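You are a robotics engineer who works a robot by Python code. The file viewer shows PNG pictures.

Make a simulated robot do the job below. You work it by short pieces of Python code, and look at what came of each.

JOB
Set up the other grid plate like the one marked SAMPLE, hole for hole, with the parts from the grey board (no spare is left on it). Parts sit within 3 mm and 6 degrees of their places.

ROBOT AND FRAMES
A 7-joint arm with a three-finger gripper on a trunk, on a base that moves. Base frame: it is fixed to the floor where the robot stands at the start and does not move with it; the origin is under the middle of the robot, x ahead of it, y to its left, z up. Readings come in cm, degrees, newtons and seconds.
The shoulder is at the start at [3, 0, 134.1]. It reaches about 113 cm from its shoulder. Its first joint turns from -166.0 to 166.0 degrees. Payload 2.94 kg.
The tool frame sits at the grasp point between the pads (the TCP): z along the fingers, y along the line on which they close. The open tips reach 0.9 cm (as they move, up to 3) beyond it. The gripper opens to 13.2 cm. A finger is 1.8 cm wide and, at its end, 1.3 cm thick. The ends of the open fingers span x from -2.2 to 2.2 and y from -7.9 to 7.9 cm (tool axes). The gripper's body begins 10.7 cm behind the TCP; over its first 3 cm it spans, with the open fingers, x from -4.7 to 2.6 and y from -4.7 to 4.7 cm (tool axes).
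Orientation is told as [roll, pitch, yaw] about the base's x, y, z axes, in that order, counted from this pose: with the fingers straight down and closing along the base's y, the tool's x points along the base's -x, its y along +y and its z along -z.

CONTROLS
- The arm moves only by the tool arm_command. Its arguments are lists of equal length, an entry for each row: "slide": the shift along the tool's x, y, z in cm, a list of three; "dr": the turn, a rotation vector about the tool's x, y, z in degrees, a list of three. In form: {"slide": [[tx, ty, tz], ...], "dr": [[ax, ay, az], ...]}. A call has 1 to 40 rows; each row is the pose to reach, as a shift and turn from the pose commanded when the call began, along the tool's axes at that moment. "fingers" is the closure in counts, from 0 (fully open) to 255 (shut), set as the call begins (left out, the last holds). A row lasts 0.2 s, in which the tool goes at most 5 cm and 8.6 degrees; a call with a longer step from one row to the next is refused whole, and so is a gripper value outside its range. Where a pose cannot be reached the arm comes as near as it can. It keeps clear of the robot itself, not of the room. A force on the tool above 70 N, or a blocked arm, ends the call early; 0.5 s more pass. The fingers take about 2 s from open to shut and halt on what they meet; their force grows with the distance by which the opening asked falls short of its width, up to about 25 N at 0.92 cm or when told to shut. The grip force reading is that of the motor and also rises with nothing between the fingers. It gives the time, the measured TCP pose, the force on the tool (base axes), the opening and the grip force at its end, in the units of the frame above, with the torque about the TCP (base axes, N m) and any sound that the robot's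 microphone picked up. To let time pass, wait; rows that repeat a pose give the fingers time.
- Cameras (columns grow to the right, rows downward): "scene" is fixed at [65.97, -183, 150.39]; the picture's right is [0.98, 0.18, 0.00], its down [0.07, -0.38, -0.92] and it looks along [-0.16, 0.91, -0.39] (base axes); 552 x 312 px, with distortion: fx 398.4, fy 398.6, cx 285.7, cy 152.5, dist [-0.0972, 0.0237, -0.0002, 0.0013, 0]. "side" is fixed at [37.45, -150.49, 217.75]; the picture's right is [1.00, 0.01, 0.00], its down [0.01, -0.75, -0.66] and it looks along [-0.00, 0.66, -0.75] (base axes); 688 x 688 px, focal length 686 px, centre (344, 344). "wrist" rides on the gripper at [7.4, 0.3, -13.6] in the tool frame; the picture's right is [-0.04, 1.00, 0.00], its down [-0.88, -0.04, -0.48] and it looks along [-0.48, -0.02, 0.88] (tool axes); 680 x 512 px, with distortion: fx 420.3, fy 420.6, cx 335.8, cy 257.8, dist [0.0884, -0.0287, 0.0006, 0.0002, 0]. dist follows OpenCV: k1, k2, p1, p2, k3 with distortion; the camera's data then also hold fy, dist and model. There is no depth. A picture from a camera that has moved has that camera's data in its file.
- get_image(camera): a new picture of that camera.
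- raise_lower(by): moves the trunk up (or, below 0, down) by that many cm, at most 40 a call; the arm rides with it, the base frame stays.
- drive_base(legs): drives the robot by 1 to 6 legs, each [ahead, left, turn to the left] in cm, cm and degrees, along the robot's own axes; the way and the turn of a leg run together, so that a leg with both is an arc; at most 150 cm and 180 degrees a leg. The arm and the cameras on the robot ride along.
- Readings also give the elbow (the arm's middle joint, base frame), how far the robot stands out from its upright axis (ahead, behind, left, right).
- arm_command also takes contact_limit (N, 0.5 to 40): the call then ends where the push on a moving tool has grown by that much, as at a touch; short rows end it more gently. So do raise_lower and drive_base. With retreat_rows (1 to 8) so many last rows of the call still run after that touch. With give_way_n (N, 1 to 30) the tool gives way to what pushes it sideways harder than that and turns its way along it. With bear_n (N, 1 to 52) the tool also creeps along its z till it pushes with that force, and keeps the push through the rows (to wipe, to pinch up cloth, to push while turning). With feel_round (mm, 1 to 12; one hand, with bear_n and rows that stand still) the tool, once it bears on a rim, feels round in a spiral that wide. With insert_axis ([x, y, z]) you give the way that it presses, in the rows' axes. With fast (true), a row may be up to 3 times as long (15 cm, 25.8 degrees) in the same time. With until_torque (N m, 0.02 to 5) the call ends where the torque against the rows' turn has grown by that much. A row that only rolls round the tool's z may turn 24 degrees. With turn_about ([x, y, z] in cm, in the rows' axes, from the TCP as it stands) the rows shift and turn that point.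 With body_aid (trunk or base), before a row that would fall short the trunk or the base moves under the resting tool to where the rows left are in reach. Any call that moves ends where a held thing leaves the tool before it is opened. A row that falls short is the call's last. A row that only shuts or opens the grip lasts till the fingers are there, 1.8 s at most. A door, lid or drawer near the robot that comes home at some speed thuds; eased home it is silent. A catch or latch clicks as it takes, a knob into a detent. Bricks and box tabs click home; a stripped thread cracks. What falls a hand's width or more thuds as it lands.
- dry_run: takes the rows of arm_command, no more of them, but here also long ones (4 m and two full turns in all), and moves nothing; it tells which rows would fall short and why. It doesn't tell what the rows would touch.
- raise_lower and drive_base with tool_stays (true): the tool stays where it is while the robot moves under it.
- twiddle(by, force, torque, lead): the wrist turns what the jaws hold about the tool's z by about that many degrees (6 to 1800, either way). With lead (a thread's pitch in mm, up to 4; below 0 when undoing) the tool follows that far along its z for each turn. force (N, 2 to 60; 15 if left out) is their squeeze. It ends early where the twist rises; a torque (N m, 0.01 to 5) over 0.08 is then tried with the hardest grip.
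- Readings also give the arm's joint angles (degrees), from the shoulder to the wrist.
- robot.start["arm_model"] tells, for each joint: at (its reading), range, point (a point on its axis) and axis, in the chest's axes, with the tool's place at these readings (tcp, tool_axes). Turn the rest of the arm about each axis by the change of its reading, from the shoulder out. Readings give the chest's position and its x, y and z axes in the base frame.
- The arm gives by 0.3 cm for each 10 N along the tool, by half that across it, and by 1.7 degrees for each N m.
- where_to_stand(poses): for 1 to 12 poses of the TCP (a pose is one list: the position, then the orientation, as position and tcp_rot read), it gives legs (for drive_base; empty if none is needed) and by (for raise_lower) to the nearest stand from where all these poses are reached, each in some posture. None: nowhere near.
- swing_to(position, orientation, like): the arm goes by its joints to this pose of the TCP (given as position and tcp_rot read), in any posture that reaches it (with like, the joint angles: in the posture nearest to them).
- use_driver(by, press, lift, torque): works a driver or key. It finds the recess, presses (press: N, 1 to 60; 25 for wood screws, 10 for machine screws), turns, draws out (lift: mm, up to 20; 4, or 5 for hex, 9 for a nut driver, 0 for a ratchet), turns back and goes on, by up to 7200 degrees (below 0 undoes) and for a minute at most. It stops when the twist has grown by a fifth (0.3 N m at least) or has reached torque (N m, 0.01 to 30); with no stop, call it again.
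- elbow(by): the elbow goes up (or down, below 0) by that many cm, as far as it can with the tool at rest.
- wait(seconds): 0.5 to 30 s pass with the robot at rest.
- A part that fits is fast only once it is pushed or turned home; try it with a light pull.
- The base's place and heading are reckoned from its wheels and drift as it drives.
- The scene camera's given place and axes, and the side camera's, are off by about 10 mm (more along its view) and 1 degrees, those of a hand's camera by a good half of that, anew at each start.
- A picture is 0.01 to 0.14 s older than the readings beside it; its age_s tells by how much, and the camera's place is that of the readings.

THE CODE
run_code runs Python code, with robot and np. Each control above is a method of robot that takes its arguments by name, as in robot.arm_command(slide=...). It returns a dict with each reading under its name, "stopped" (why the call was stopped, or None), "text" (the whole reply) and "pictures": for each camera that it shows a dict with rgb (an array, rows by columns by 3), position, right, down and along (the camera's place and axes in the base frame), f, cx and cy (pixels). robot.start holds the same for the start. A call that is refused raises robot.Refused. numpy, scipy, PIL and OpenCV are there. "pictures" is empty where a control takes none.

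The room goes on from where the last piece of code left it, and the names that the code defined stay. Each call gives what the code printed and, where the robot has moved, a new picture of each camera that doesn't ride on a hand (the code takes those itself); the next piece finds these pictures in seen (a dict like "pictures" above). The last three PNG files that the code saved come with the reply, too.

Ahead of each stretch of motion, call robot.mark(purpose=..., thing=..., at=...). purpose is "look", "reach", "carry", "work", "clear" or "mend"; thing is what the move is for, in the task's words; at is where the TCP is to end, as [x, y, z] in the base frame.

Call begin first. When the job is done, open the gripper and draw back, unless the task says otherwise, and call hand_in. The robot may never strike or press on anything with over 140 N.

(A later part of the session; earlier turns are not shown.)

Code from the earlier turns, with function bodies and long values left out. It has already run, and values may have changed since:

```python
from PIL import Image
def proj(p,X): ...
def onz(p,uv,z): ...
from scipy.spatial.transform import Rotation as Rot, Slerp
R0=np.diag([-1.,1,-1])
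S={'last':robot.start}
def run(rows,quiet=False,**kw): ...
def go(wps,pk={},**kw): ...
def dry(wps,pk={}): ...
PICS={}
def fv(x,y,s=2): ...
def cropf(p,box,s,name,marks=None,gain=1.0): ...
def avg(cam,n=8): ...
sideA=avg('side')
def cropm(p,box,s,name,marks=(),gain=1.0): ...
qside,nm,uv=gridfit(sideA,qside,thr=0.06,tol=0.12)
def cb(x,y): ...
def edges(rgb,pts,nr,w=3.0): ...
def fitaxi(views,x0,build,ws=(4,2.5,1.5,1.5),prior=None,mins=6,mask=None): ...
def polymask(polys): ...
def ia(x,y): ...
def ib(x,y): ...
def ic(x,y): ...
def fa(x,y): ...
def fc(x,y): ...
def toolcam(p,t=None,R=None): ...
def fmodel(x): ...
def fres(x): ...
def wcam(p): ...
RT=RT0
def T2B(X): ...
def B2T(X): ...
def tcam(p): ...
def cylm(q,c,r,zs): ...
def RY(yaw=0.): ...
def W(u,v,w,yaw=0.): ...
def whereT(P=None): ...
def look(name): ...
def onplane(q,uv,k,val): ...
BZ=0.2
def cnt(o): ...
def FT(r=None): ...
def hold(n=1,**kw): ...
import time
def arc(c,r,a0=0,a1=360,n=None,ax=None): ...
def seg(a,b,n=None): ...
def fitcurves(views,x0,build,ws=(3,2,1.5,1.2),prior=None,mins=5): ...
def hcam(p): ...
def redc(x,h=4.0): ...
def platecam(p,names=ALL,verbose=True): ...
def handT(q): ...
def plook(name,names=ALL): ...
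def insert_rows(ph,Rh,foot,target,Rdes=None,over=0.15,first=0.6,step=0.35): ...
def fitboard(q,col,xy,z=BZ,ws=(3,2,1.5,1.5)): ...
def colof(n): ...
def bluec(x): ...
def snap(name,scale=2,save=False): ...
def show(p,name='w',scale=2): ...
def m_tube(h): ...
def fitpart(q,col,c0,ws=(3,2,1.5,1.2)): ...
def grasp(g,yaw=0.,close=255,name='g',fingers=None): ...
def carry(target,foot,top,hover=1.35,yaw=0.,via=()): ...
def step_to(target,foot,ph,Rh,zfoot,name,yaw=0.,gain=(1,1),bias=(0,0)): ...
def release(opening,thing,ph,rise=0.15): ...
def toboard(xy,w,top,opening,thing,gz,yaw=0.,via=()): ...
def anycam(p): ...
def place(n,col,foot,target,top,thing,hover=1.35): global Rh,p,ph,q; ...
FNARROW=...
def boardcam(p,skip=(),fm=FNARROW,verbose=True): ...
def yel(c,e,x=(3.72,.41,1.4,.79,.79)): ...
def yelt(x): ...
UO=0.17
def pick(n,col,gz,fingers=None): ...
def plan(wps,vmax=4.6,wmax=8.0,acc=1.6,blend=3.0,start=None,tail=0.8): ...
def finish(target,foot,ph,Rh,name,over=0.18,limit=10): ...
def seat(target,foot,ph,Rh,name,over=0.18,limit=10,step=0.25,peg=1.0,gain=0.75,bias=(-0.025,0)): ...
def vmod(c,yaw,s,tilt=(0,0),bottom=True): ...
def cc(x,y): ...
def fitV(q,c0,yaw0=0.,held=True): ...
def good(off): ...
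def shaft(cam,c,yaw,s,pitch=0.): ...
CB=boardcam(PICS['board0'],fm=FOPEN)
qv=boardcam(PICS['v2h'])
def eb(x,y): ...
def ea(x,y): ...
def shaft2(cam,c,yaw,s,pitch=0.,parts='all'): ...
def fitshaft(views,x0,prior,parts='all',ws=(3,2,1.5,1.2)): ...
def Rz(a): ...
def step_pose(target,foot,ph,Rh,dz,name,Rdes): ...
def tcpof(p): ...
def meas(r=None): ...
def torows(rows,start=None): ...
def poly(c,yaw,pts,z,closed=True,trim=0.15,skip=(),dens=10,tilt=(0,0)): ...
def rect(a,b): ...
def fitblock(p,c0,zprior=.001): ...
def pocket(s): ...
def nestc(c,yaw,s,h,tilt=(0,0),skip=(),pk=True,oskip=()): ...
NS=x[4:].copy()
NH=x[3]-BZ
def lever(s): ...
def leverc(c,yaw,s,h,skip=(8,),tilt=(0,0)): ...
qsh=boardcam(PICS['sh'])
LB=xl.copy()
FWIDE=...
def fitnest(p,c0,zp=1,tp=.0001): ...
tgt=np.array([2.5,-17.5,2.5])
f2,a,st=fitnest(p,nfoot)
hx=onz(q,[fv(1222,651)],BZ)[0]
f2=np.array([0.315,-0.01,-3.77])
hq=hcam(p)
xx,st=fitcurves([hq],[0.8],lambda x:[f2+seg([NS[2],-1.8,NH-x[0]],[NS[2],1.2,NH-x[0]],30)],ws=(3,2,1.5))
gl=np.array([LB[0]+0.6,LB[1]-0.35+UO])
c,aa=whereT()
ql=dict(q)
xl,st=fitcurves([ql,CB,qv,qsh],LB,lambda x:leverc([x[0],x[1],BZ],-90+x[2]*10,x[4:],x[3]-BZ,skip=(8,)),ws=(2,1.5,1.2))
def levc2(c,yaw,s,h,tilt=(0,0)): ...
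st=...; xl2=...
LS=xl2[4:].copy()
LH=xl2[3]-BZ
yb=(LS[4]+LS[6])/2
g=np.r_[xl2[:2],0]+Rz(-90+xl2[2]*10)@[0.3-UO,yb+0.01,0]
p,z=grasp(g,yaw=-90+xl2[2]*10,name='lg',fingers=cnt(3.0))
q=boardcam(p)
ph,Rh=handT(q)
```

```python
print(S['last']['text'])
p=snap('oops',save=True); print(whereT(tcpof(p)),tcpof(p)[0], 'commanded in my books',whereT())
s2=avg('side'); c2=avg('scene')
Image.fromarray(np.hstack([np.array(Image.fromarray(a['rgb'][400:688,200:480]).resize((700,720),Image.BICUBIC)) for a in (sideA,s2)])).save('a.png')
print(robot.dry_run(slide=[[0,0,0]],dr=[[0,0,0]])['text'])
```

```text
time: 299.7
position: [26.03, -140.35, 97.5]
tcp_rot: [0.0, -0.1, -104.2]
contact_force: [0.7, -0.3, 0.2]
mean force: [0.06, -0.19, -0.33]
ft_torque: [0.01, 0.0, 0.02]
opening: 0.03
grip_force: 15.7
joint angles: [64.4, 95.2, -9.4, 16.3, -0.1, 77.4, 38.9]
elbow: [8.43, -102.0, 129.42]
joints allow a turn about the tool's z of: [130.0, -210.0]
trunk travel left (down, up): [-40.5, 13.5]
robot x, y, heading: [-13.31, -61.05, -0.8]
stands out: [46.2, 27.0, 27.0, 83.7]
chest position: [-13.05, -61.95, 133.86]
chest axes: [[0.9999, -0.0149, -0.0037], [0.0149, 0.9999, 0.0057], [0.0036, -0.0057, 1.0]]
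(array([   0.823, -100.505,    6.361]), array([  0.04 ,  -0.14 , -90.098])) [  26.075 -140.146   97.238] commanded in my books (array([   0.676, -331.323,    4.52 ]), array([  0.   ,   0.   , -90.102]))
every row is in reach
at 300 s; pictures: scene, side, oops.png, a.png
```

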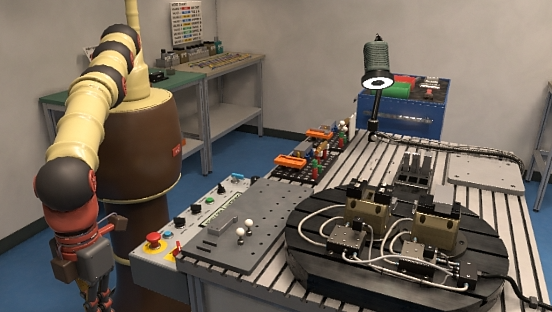

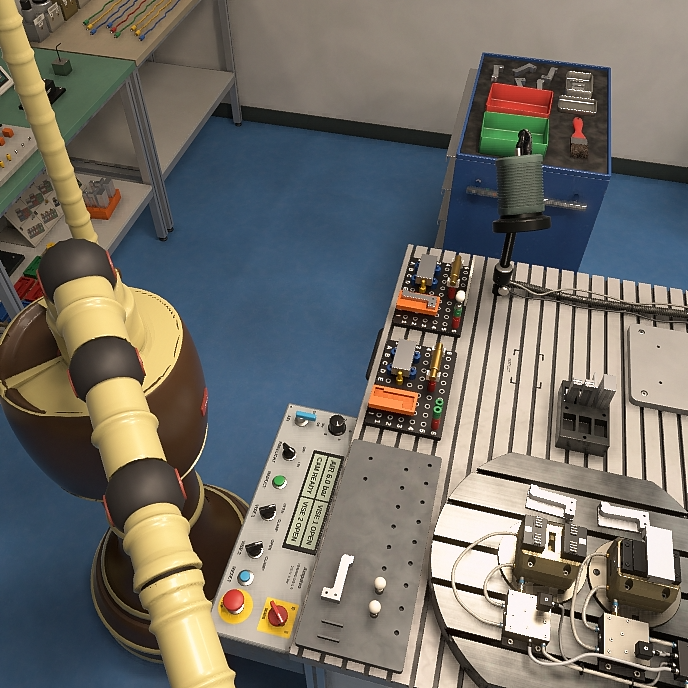

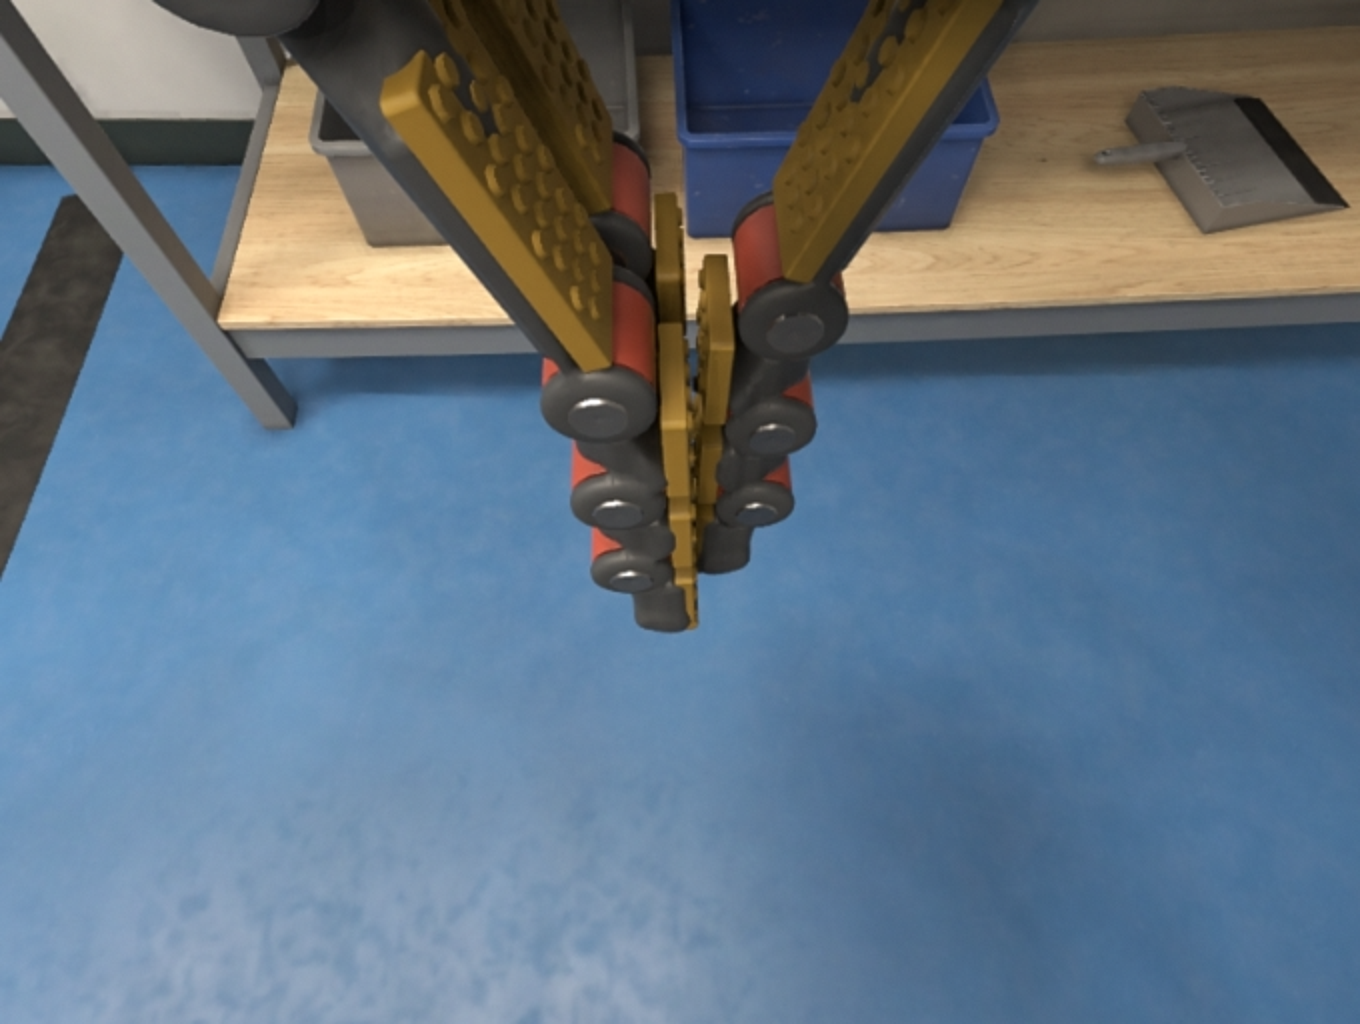

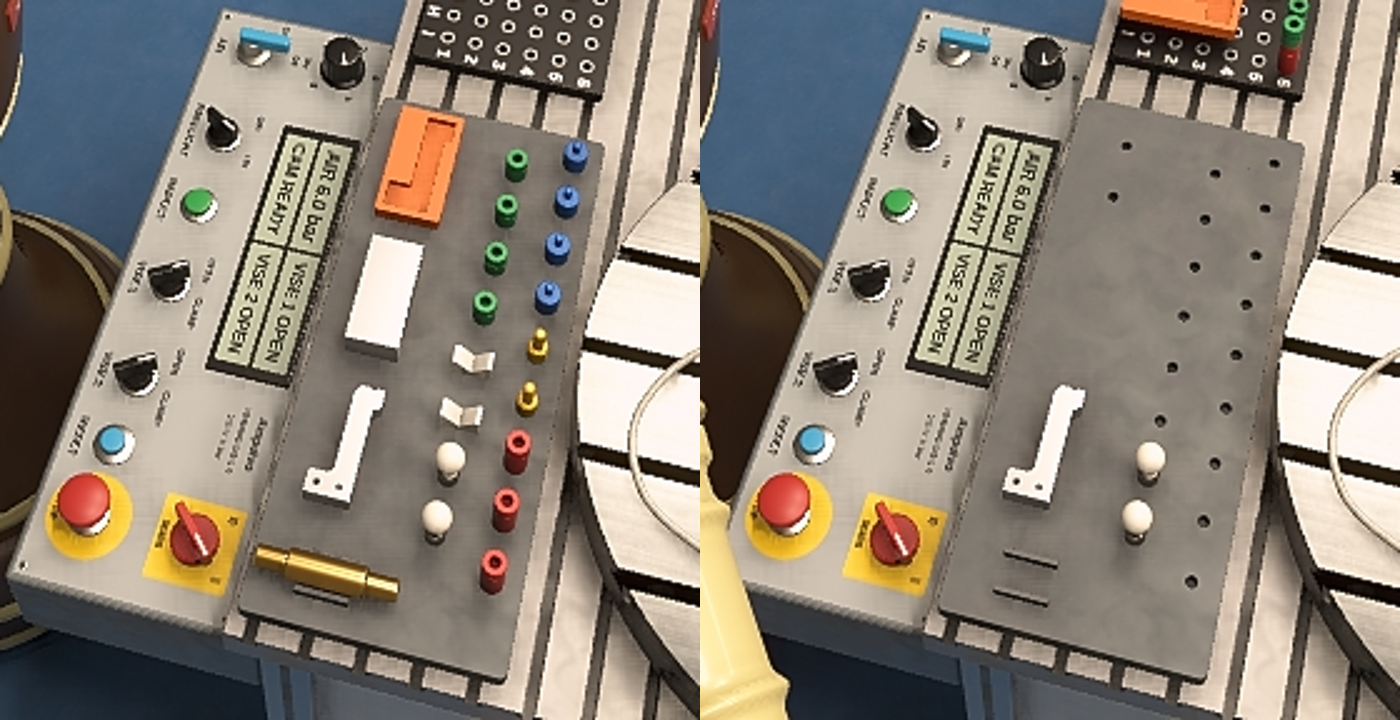

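```python
_run=run
BOX=[np.array([-3,-102,3.2]),np.array([15,2,22])]
def run(rows,quiet=False,**kw):
    for P,R in rows:
        X=B2T(P); assert (X>=BOX[0]).all() and (X<=BOX[1]).all(),('row outside the work area',X)
    return _run(rows,quiet=quiet,**kw)
# redo the lever fit with every edge in and with priors
xl2,st=fitcurves([ql],LB,lambda x:levc2([x[0],x[1],BZ],-90+x[2]*10,x[4:],x[3]-BZ),ws=(2.5,2,1.5,1.2),prior=[.3,.3,.3,.001]+[.1]*9); print('lever',xl2,st)
assert np.abs(xl2-LB).max()<0.3
LS=xl2[4:].copy(); LH=xl2[3]-BZ
cropf(PICS['lh'],(590,400,820,810),6,'a.png',[proj(ql,c) for c in levc2([xl2[0],xl2[1],BZ],-90+xl2[2]*10,LS,LH)])
yb=(LS[4]+LS[6])/2
g=np.r_[xl2[:2],0]+Rz(-90+xl2[2]*10)@[0.3-UO,yb+0.01,0]; g[2]=4.52; print(g)
S['cmd']=tcpof(p)
robot.mark(purpose='mend',thing='hand back to the L-shaped lever after a wrong move',at=list(map(float,T2B([g[0],g[1],7.0]))))
wps=[W(g[0],-80,8.6,-90),W(g[0],g[1],8.6,-90),W(g[0],g[1],7.0,-90)]
print(dry(wps,dict(blend=[6,.8],acc=1.2)))
r=go(wps,pk=dict(blend=[6,.8],acc=1.2),fingers=cnt(3.0))
BOX[0][1]=-70
time.sleep(.3); p=snap('lh2',save=True); print(whereT(tcpof(p)))
```

```text
lever [  0.559 -58.535  -0.005   1.935   4.383   2.026  -3.14   -2.619   1.415   2.627  -0.234  -3.754   0.25 ] (211, 216, 0.08)
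[  1.16  -58.665   4.52 ]
every row is in reach
t 303.6 pos [36.58, -99.3, 97.93] rot [0.4, 0.0, -104.2] F [0.0, 0.5, 0.7] T [0.02, -0.02, -0.02] open 2.98 grip 0.1 stop None
(array([  1.024, -58.24 ,   7.034]), array([  0.236,   0.062, -90.169]))
at 304 s; pictures: scene, side, a.png, lh2.png
```

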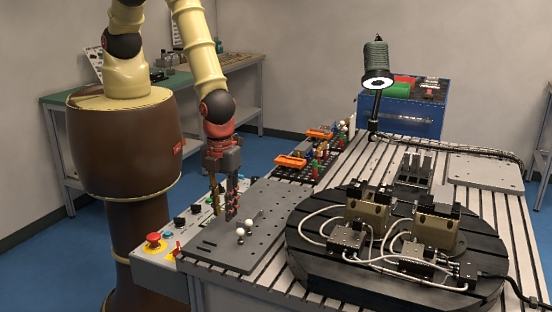

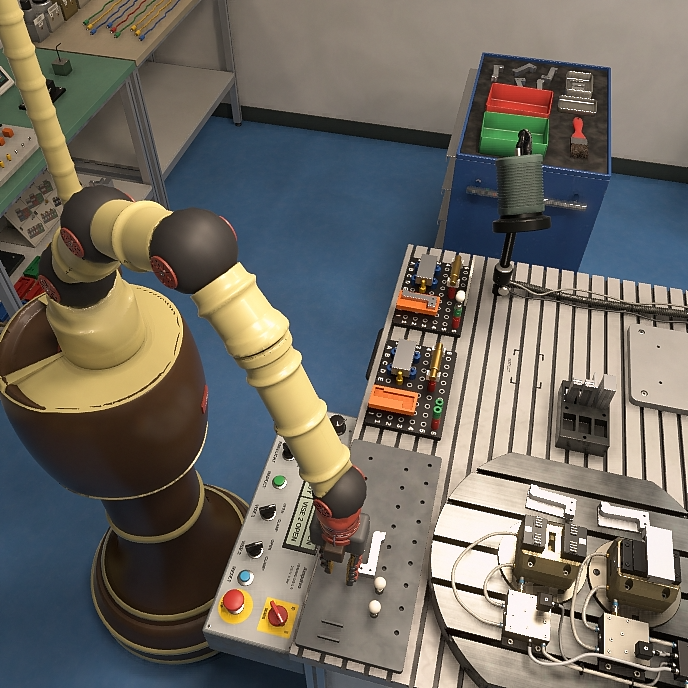

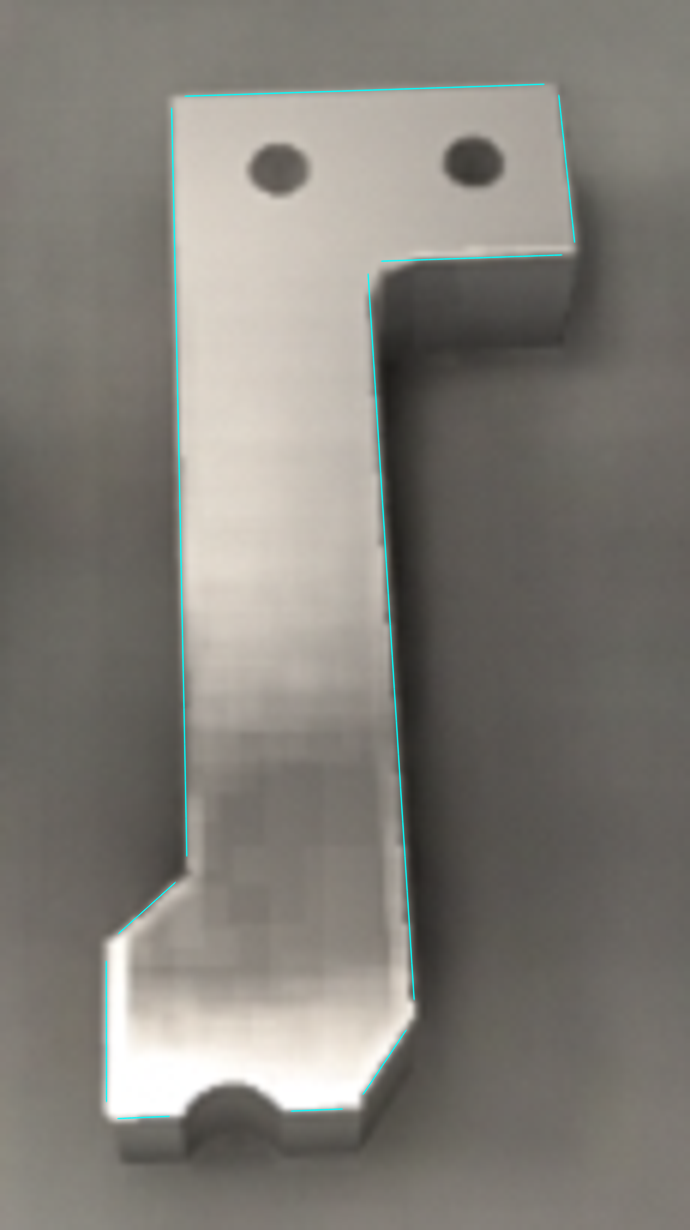

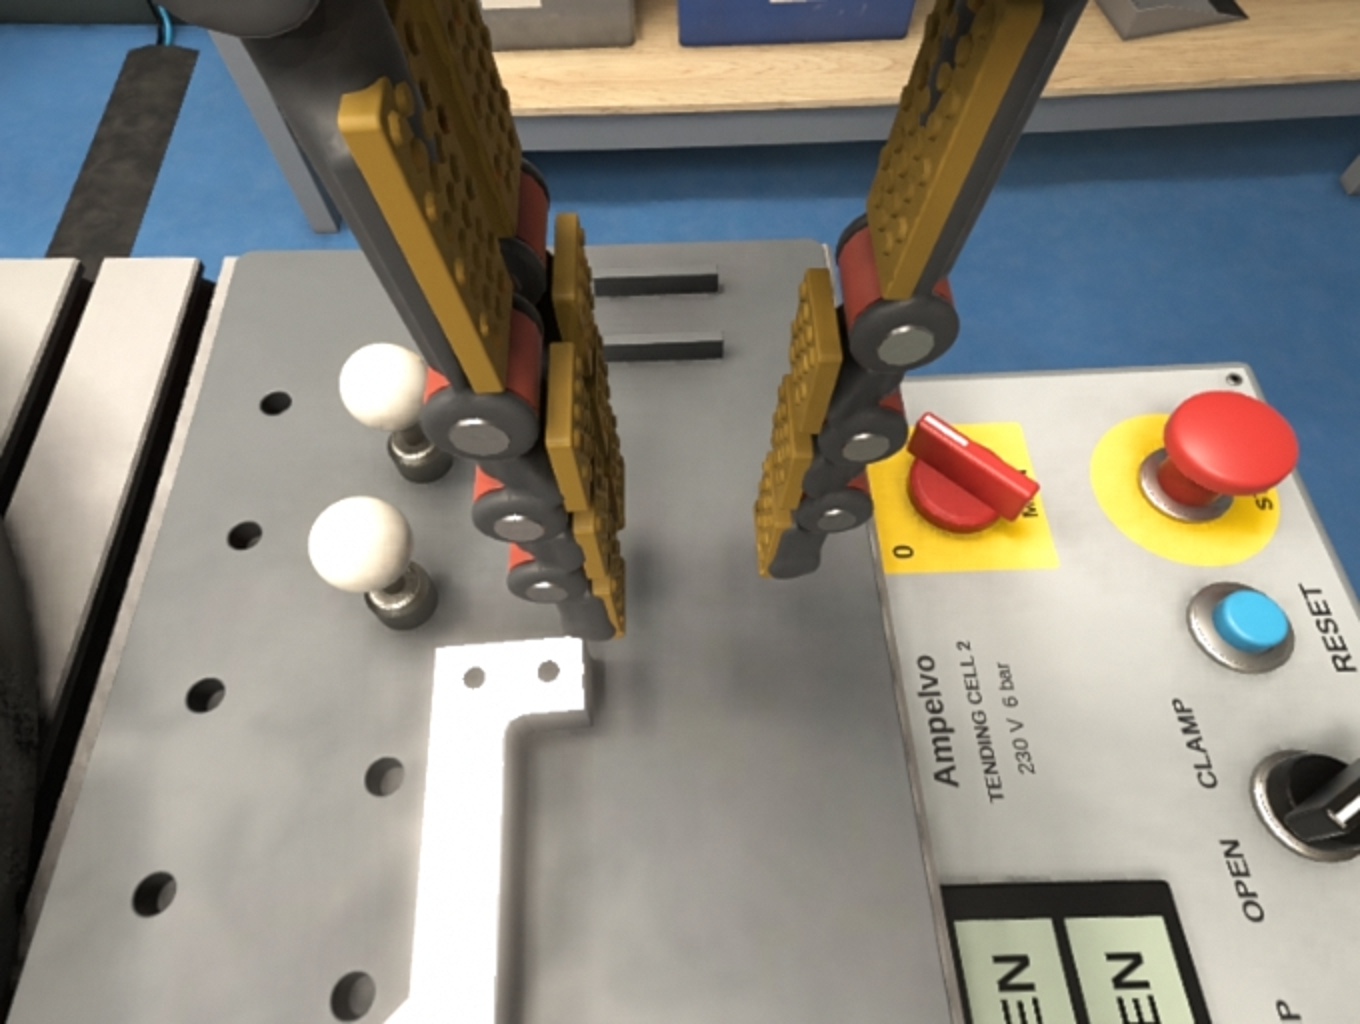

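```python
print(S['last']['text'])
p=snap('lh3'); q=boardcam(p); ph,Rh=handT(q); print(ph,Rot.from_matrix(Rh).as_euler('xyz',degrees=True))
cs=onz(q,[fv(436,648),fv(582,637),fv(585,709),fv(409,1000)],BZ+LH); print(cs)
c0=cs[0]-Rz(-90)@[LS[0],LS[4],0]
xn,st=fitcurves([q],[c0[0],c0[1],0],lambda x:levc2([x[0],x[1],BZ],-90+x[2]*10,LS,LH),ws=(5,3,2,1.5,1.2),prior=[1,1,1]); print('lever now',xn,st)
s3=avg('side')
d=np.abs(s3['rgb'].astype(int)-s2['rgb']).max(2)
Image.fromarray(np.hstack([np.array(Image.fromarray(a['rgb'][235:680,290:490]).resize((600,1335),Image.BICUBIC)) for a in (s2,s3)])).save('a.png')
print('largest change on the sample',d[245:340,390:475].max(),'on the plate',d[338:440,372:460].max())
cropm(s3,(340,510,410,600),10,'b.png',[proj(qside,c) for c in levc2([xn[0],xn[1],BZ],-90+xn[2]*10,LS,LH)])
```

```text
time: 303.6
position: [36.58, -99.3, 97.93]
tcp_rot: [0.4, 0.0, -104.2]
contact_force: [0.0, 0.5, 0.7]
ft_torque: [0.02, -0.02, -0.02]
opening: 2.98
grip_force: 0.1
joint angles: [38.4, 38.5, 23.1, 88.8, 0.3, 29.0, 64.7]
elbow: [17.06, -83.72, 159.19]
joints allow a turn about the tool's z of: [100.0, -230.0]
trunk travel left (down, up): [-40.5, 13.5]
robot x, y, heading: [-13.31, -61.05, -0.8]
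stands out: [56.9, 27.0, 27.0, 43.7]
chest position: [-12.9, -61.5, 134.51]
chest axes: [[0.9999, -0.0148, -0.0047], [0.0148, 0.9999, 0.0023], [0.0046, -0.0024, 1.0]]
board fit 6 features [-0.027  0.02   0.11 ] [-0.   -0.    0.03] (150, 150, 0.12)
[  1.001 -58.22    7.144] [  0.236   0.062 -90.138]
[[  7.077 -56.792   1.935]
 [  3.653 -56.903   1.935]
 [  3.546 -55.177   1.935]
 [  6.787 -49.766   1.935]]
lever now [  5.498 -52.485   0.225] (109, 118, 0.15)
largest change on the sample 6 on the plate 15
at 304 s; pictures: a.png, b.png
```

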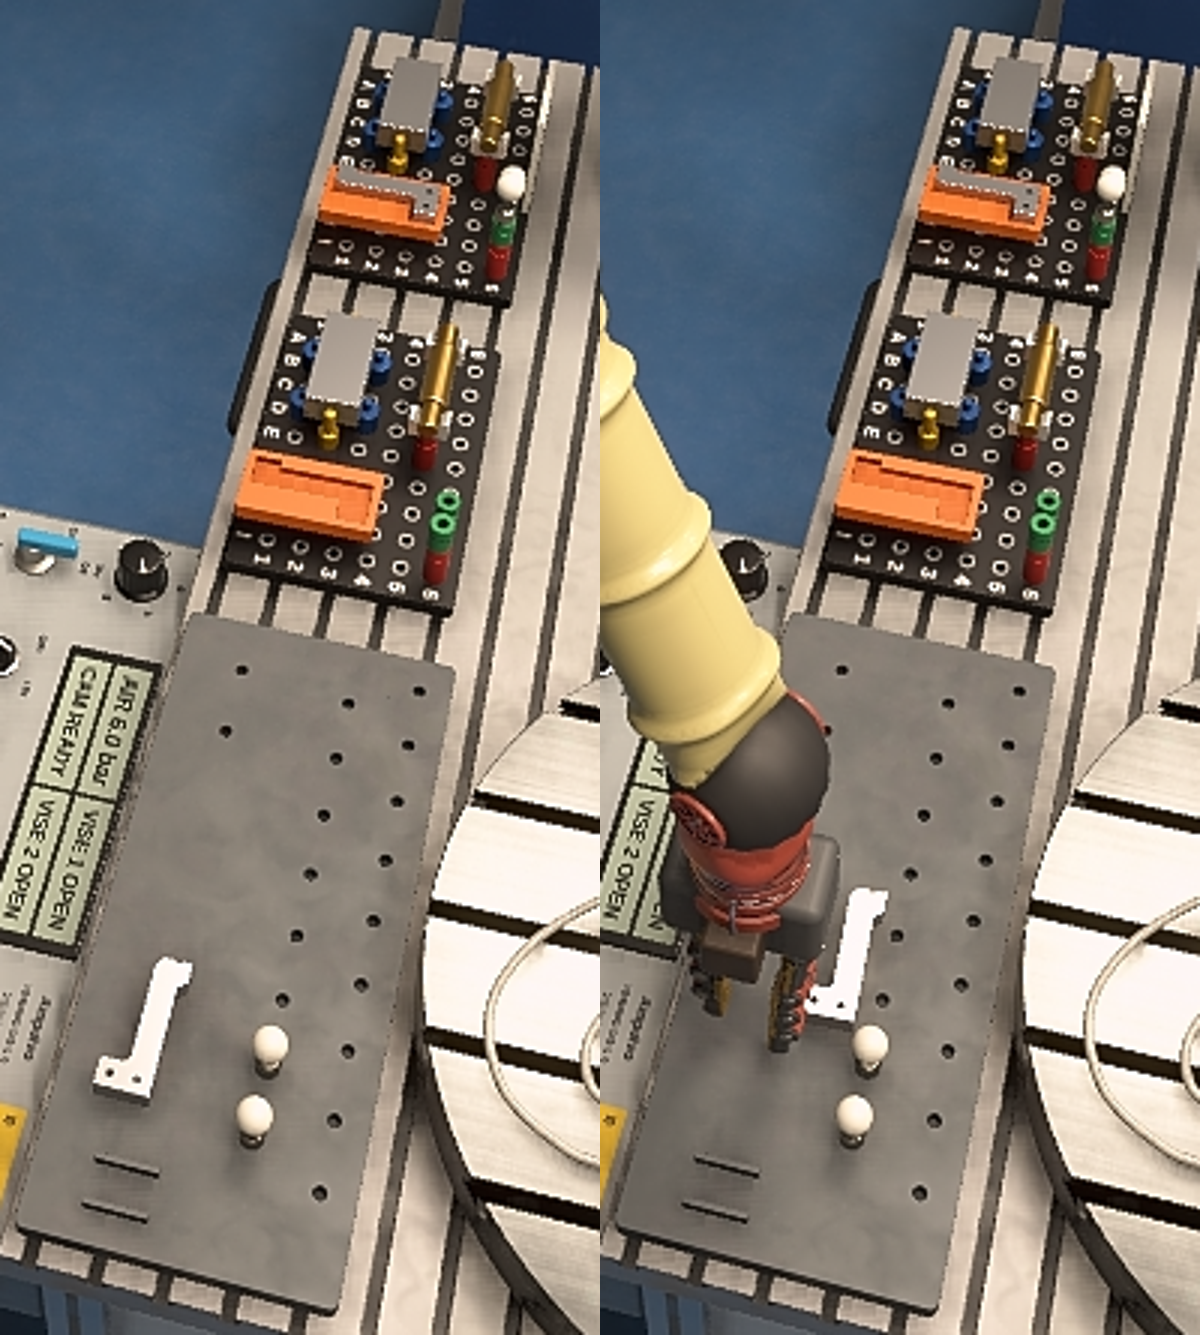

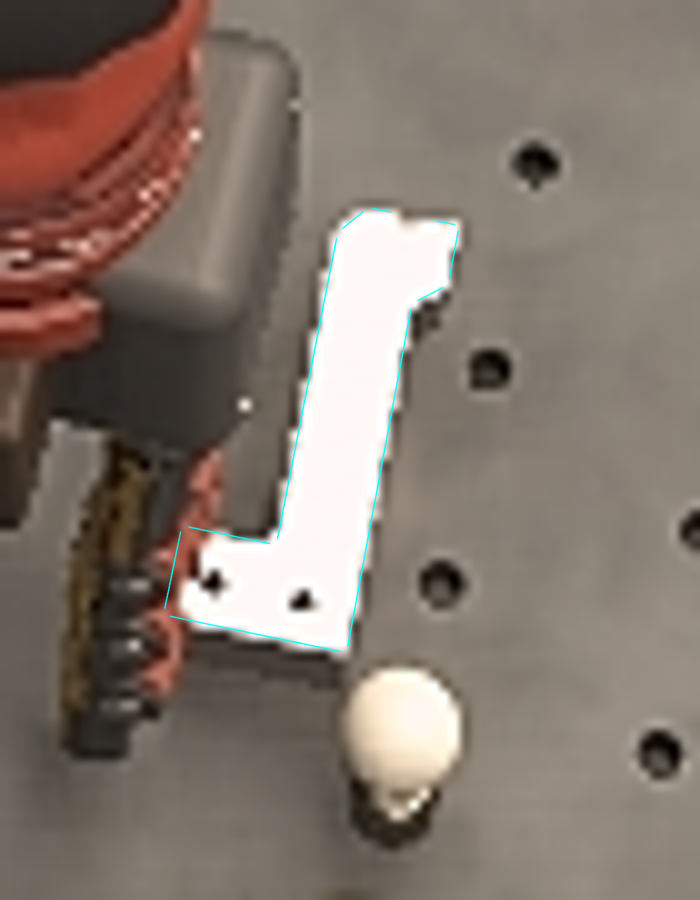

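```python
S['cmd']=(T2B(ph),RT@Rh@R0)
yaw=-90+xn[2]*10
g=np.r_[xn[:2],0]+Rz(yaw)@[0.3-UO,yb+0.01,0]; g[2]=4.52; print(g)
assert 4<g[0]<8 and -55<g[1]<-50
robot.mark(purpose='reach',thing='L-shaped lever',at=list(map(float,T2B(g))))
r=go([W(g[0]-1.5,g[1]-.4,7.1,yaw),W(g[0],g[1],6.3,yaw)],pk=dict(blend=1.0,acc=1.0,vmax=2.5),quiet=True)
time.sleep(.3); p=snap('lh4'); q=boardcam(p); ph,Rh=handT(q); print(ph,Rot.from_matrix(Rh).as_euler('xyz',degrees=True)); del q['fmask']
xm,st=fitcurves([q],xn,lambda x:levc2([x[0],x[1],BZ],-90+x[2]*10,LS,LH),ws=(4,3,2,1.5,1.2),prior=[1,1,1]); print('lever now',xm,st)
show(p,'a')
if np.abs(xm-xn).max()<0.2 and st[0]>150:
    S['cmd']=(T2B(ph),RT@Rh@R0); yaw=-90+xm[2]*10
    g=np.r_[xm[:2],0]+Rz(yaw)@[0.3-UO,yb+0.01,0]; g[2]=4.52
    p,z=grasp(g,yaw=yaw,name='lg')
    q=boardcam(p); ph,Rh=handT(q); print(ph,z)
    def fitlever(p,c0,zp=.3,tp=.0001):
        x,st=fitcurves([hcam(p)],[*c0,0,0],lambda x:levc2(x[:3],x[3]*10,LS,LH,tilt=(0,x[4]*10)),prior=[1,1,zp,1,tp]); return x[:3],x[3:]*10,st
    known=Rh.T@(np.r_[xm[:2],BZ]-ph)
    lfoot,a,st=fitlever(p,known); print(lfoot,a,st,known); show(p)
```

```text
[  6.103 -52.591   4.52 ]
board fit 4 features [-0.029  0.033  0.145] [ 0.    -0.     0.028] (120, 120, 0.07)
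[  6.02  -52.623   6.344] [ -0.131  -0.044 -87.71 ]
lever now [  5.49  -52.496   0.245] (190, 210, 0.11)
grip: open 1.71 force 24.4 F [-0.204  0.031  0.02 ] z readings [4.593 4.493 4.337] asked 4.52
board fit 5 features [0.142 0.012 0.173] [ 0.    -0.001  0.058] (134, 134, 0.09)
[  6.091 -52.536   4.509] 4.4857261708204215
[-0.071 -0.587 -4.261] [0.18 0.  ] (166, 195, 0.15) [-0.059 -0.58  -4.312]
at 308 s; pictures: scene, side, a.png, w.png
```

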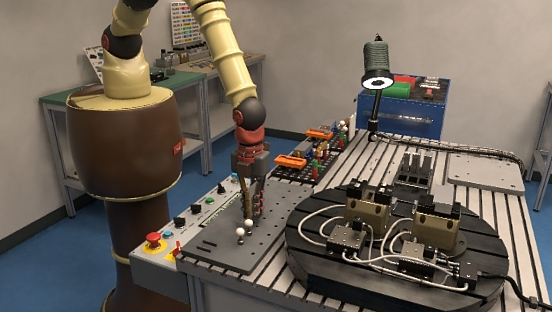

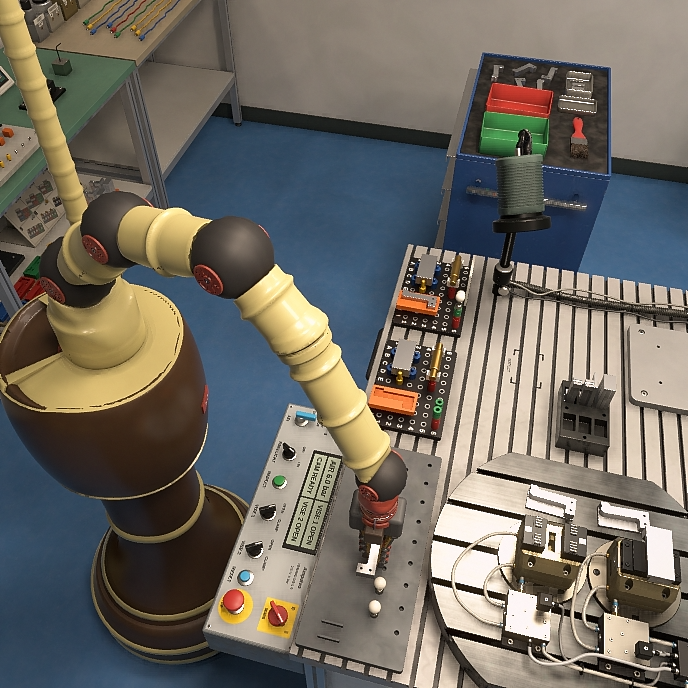

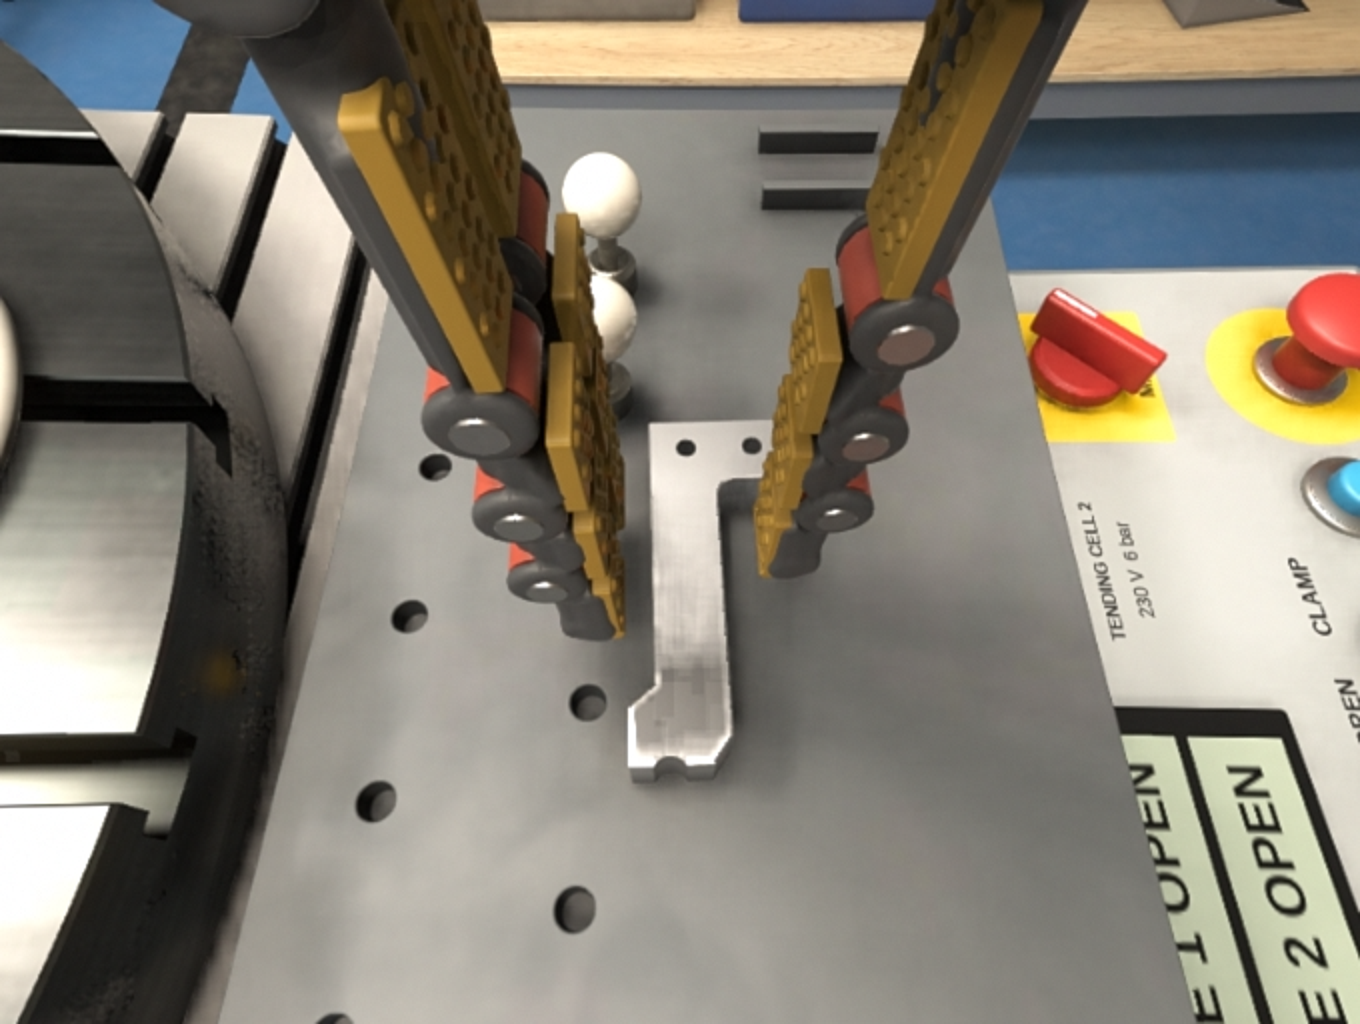

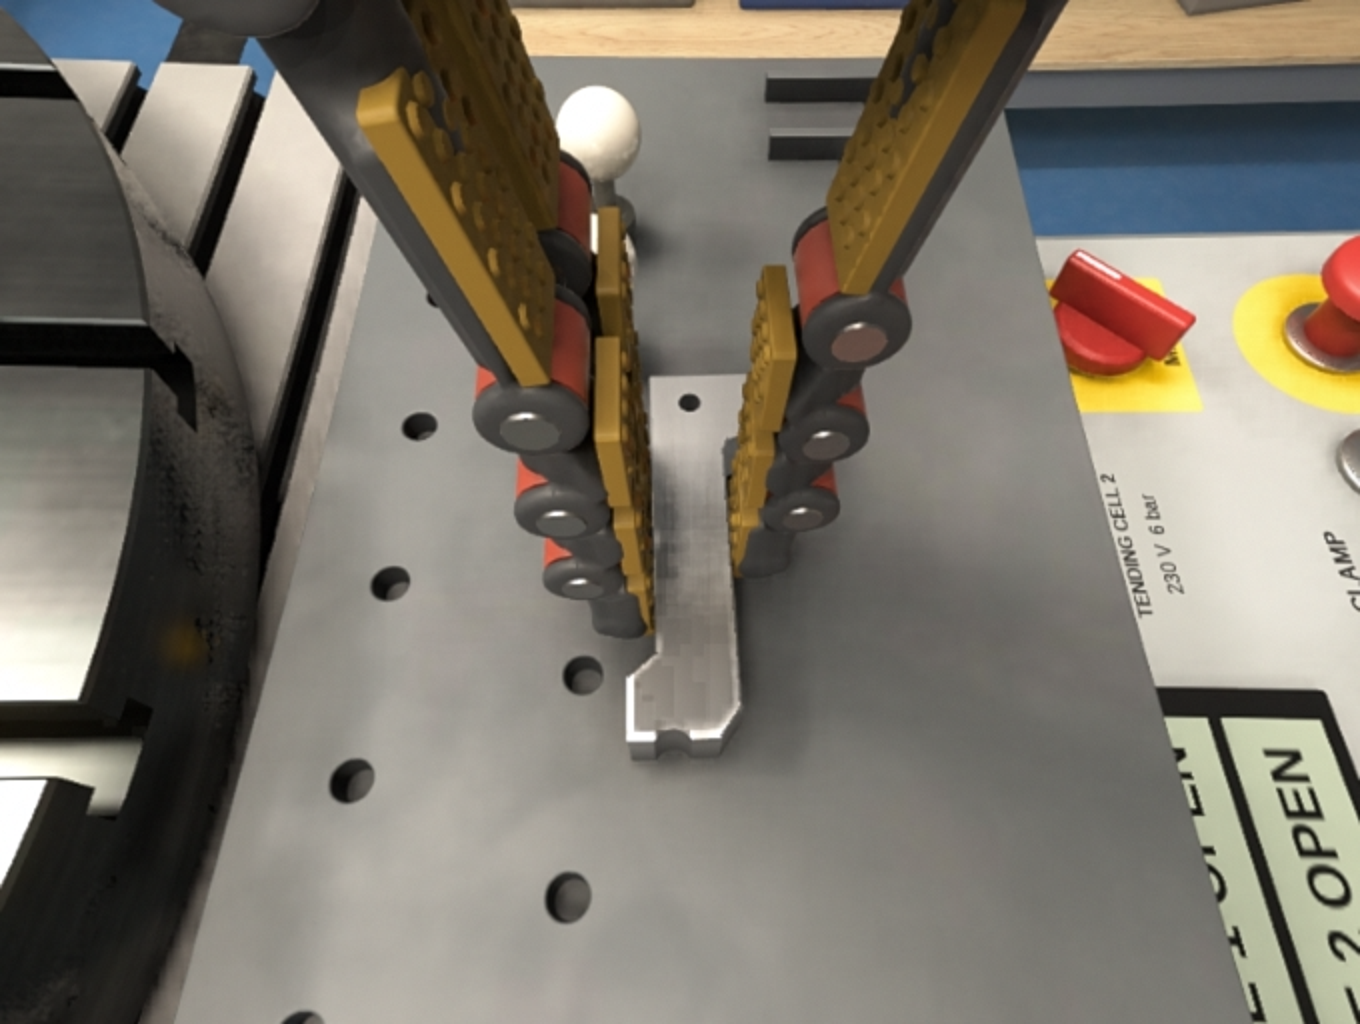

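```python
S['cmd']=(T2B(ph),RT@Rh@R0)
lfoot=np.array([-0.065,-0.587,-4.285]); tgt=np.array([2.5,-17.5,3.18])
c,aa=whereT(); e=tgt-lfoot
robot.mark(purpose='carry',thing='L-shaped lever into the orange nest',at=list(map(float,T2B(e))))
r=go([W(c[0],c[1],9.8,aa[2]),W(e[0],e[1],9.8,0),W(e[0],e[1],e[2]+1.3,0)],pk=dict(blend=[2.0,.5],acc=1.2))
def plook2(name):
    """as plook, but the nest, holes and rings together fix the camera where few rings show"""
    return plook(name)
p,q,ph,Rh=plook('lp'); show(p)
f2,a,st=fitlever(p,lfoot,zp=.02); print(f2,a,st,'off',ph+Rh@f2-tgt,fitlever(p,lfoot,.3,.3))
q2=dict(q); q2['fmask']=FNARROW
xx,st=fitcurves([q2],[2.5,-17.5,0],lambda x:nestc([x[0],x[1],2.5],x[2]*10,NS,NH,pk=False),prior=[.3,.3,.3]); print('nest',xx,st)
```

```text
t 313.0 pos [47.95, -59.69, 99.36] rot [-0.3, -0.3, -14.0] F [0.8, -0.6, -1.0] T [0.03, -0.01, 0.0] open 1.71 grip 24.8 stop None
11 rings, rms px 0.023
hand by grid [  2.452 -17.048   8.468] [-0.098 -0.105  0.083] by reading [  2.513 -17.057   8.453] [-0.291 -0.141  0.051] asked [  2.565 -16.913   8.765] [0. 0. 0.]
[ 0.006 -0.615 -4.293] [0.586 0.   ] (148, 186, 0.22) off [-0.034 -0.17   0.996] (array([ 0.017, -0.615, -4.358]), array([0.597, 0.181]), (157, 187, 0.18))
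nest [  2.537 -17.489   0.037] (37, 49, 0.11)
at 313 s; pictures: scene, side, w.png
```

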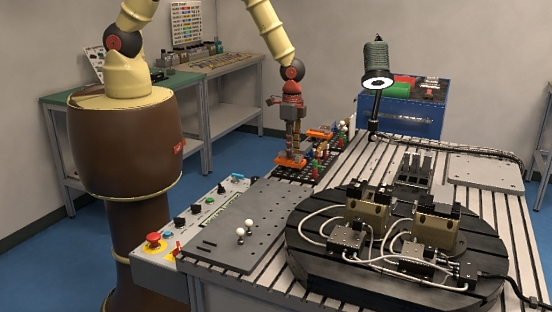

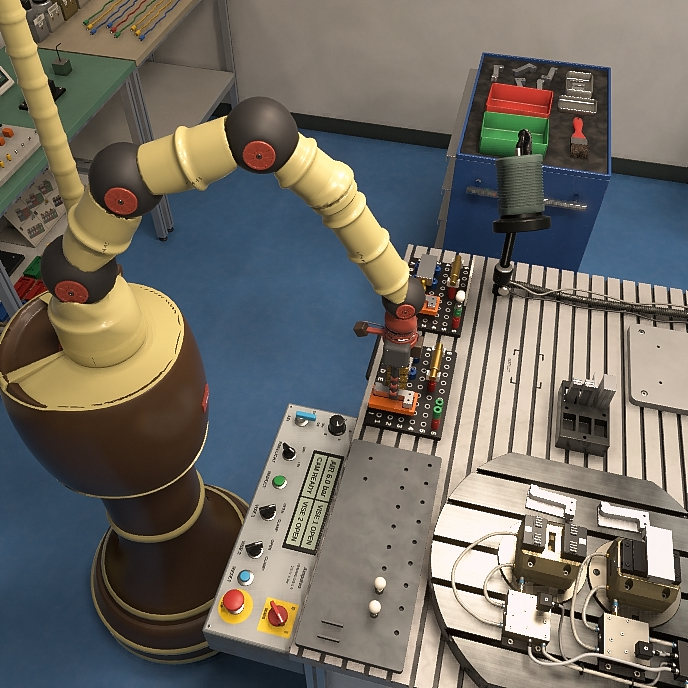

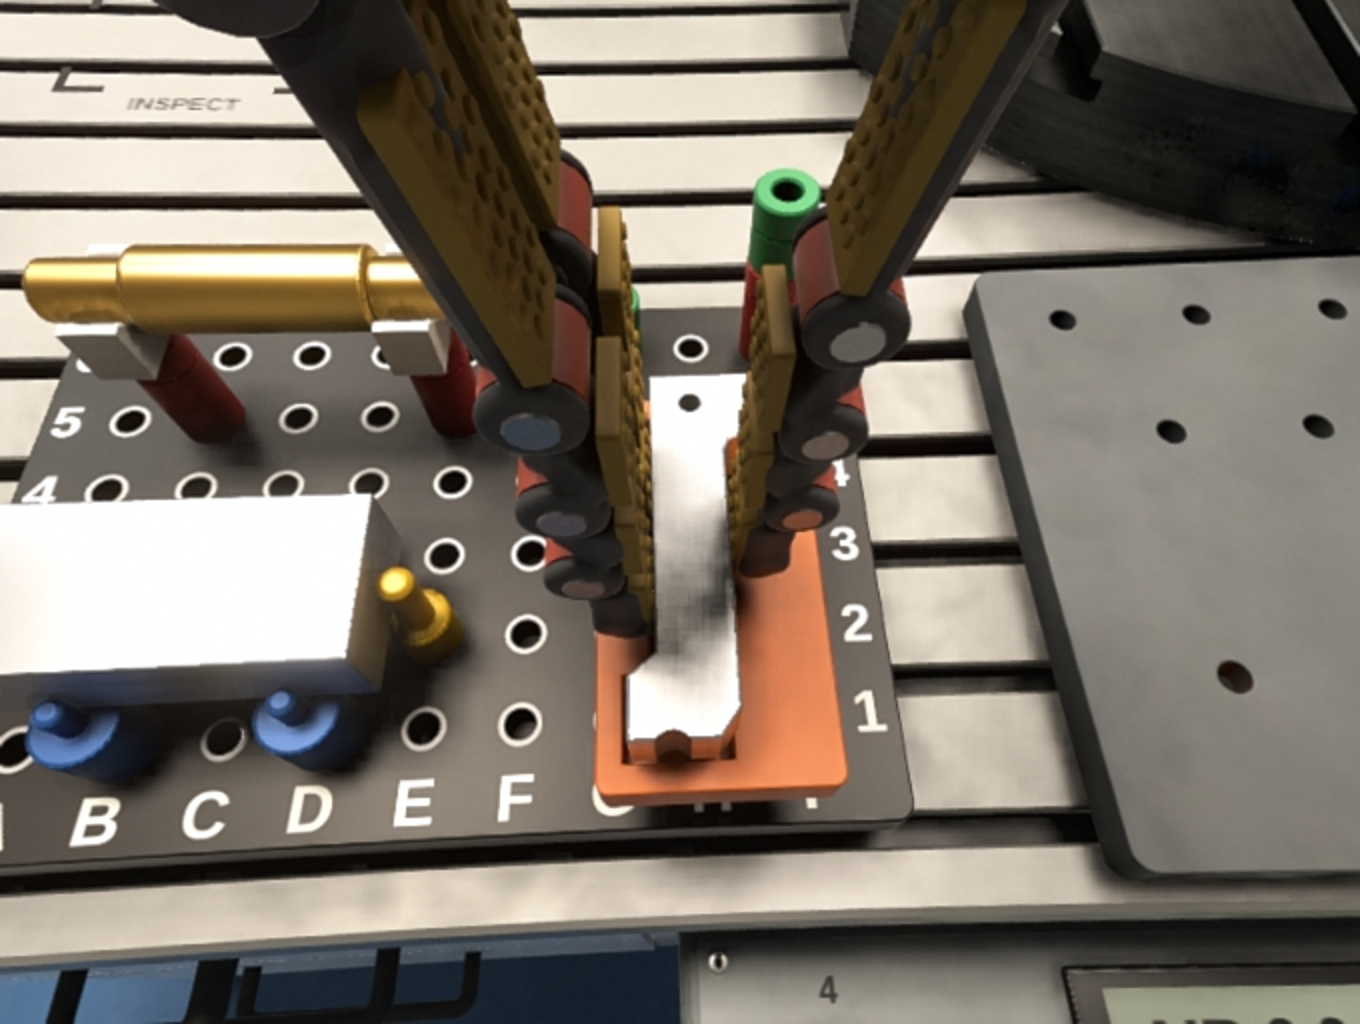

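```python
lfoot=np.array([-0.045,-0.592,-4.29]); tgt=np.array([2.51,-17.497,3.18])
p,q,ph,Rh=step_to(tgt,lfoot,ph,Rh,0.88,'lq',gain=(.9,.9))
off=ph+Rh@lfoot-tgt; print(off)
if np.abs(off[:2]).max()<0.1:
    p,q,ph,Rh,off=seat(tgt,lfoot,ph,Rh,'li',over=0.17,limit=5,step=0.18,peg=0.74,gain=0.9,bias=(-0.01,0))
show(p)
```

```text
11 rings, rms px 0.030
hand by grid [  2.59  -16.839   8.373] [-0.527 -0.204  0.111] by reading [  2.54  -16.808   8.259] [-0.621 -0.168  0.057] asked [  2.537 -16.913   8.349] [-0.098 -0.105  0.083]
asked [ 0.085  0.135 -0.119] got [ 0.139  0.208 -0.095] foot at [  2.562 -17.471   4.088]
[0.052 0.026 0.908]
F [-0.341  1.358  2.4  ] stop None
12 rings, rms px 0.038
hand by grid [  2.515 -16.853   7.411] [-0.502 -0.213  0.123] by reading [  2.637 -16.894   7.355] [-0.466 -0.229  0.065] asked [  2.534 -16.863   7.295] [-0.527 -0.204  0.111]
foot at [  2.487 -17.483   3.126] off [-0.023  0.014 -0.054]
at 315 s; pictures: scene, side, w.png
```

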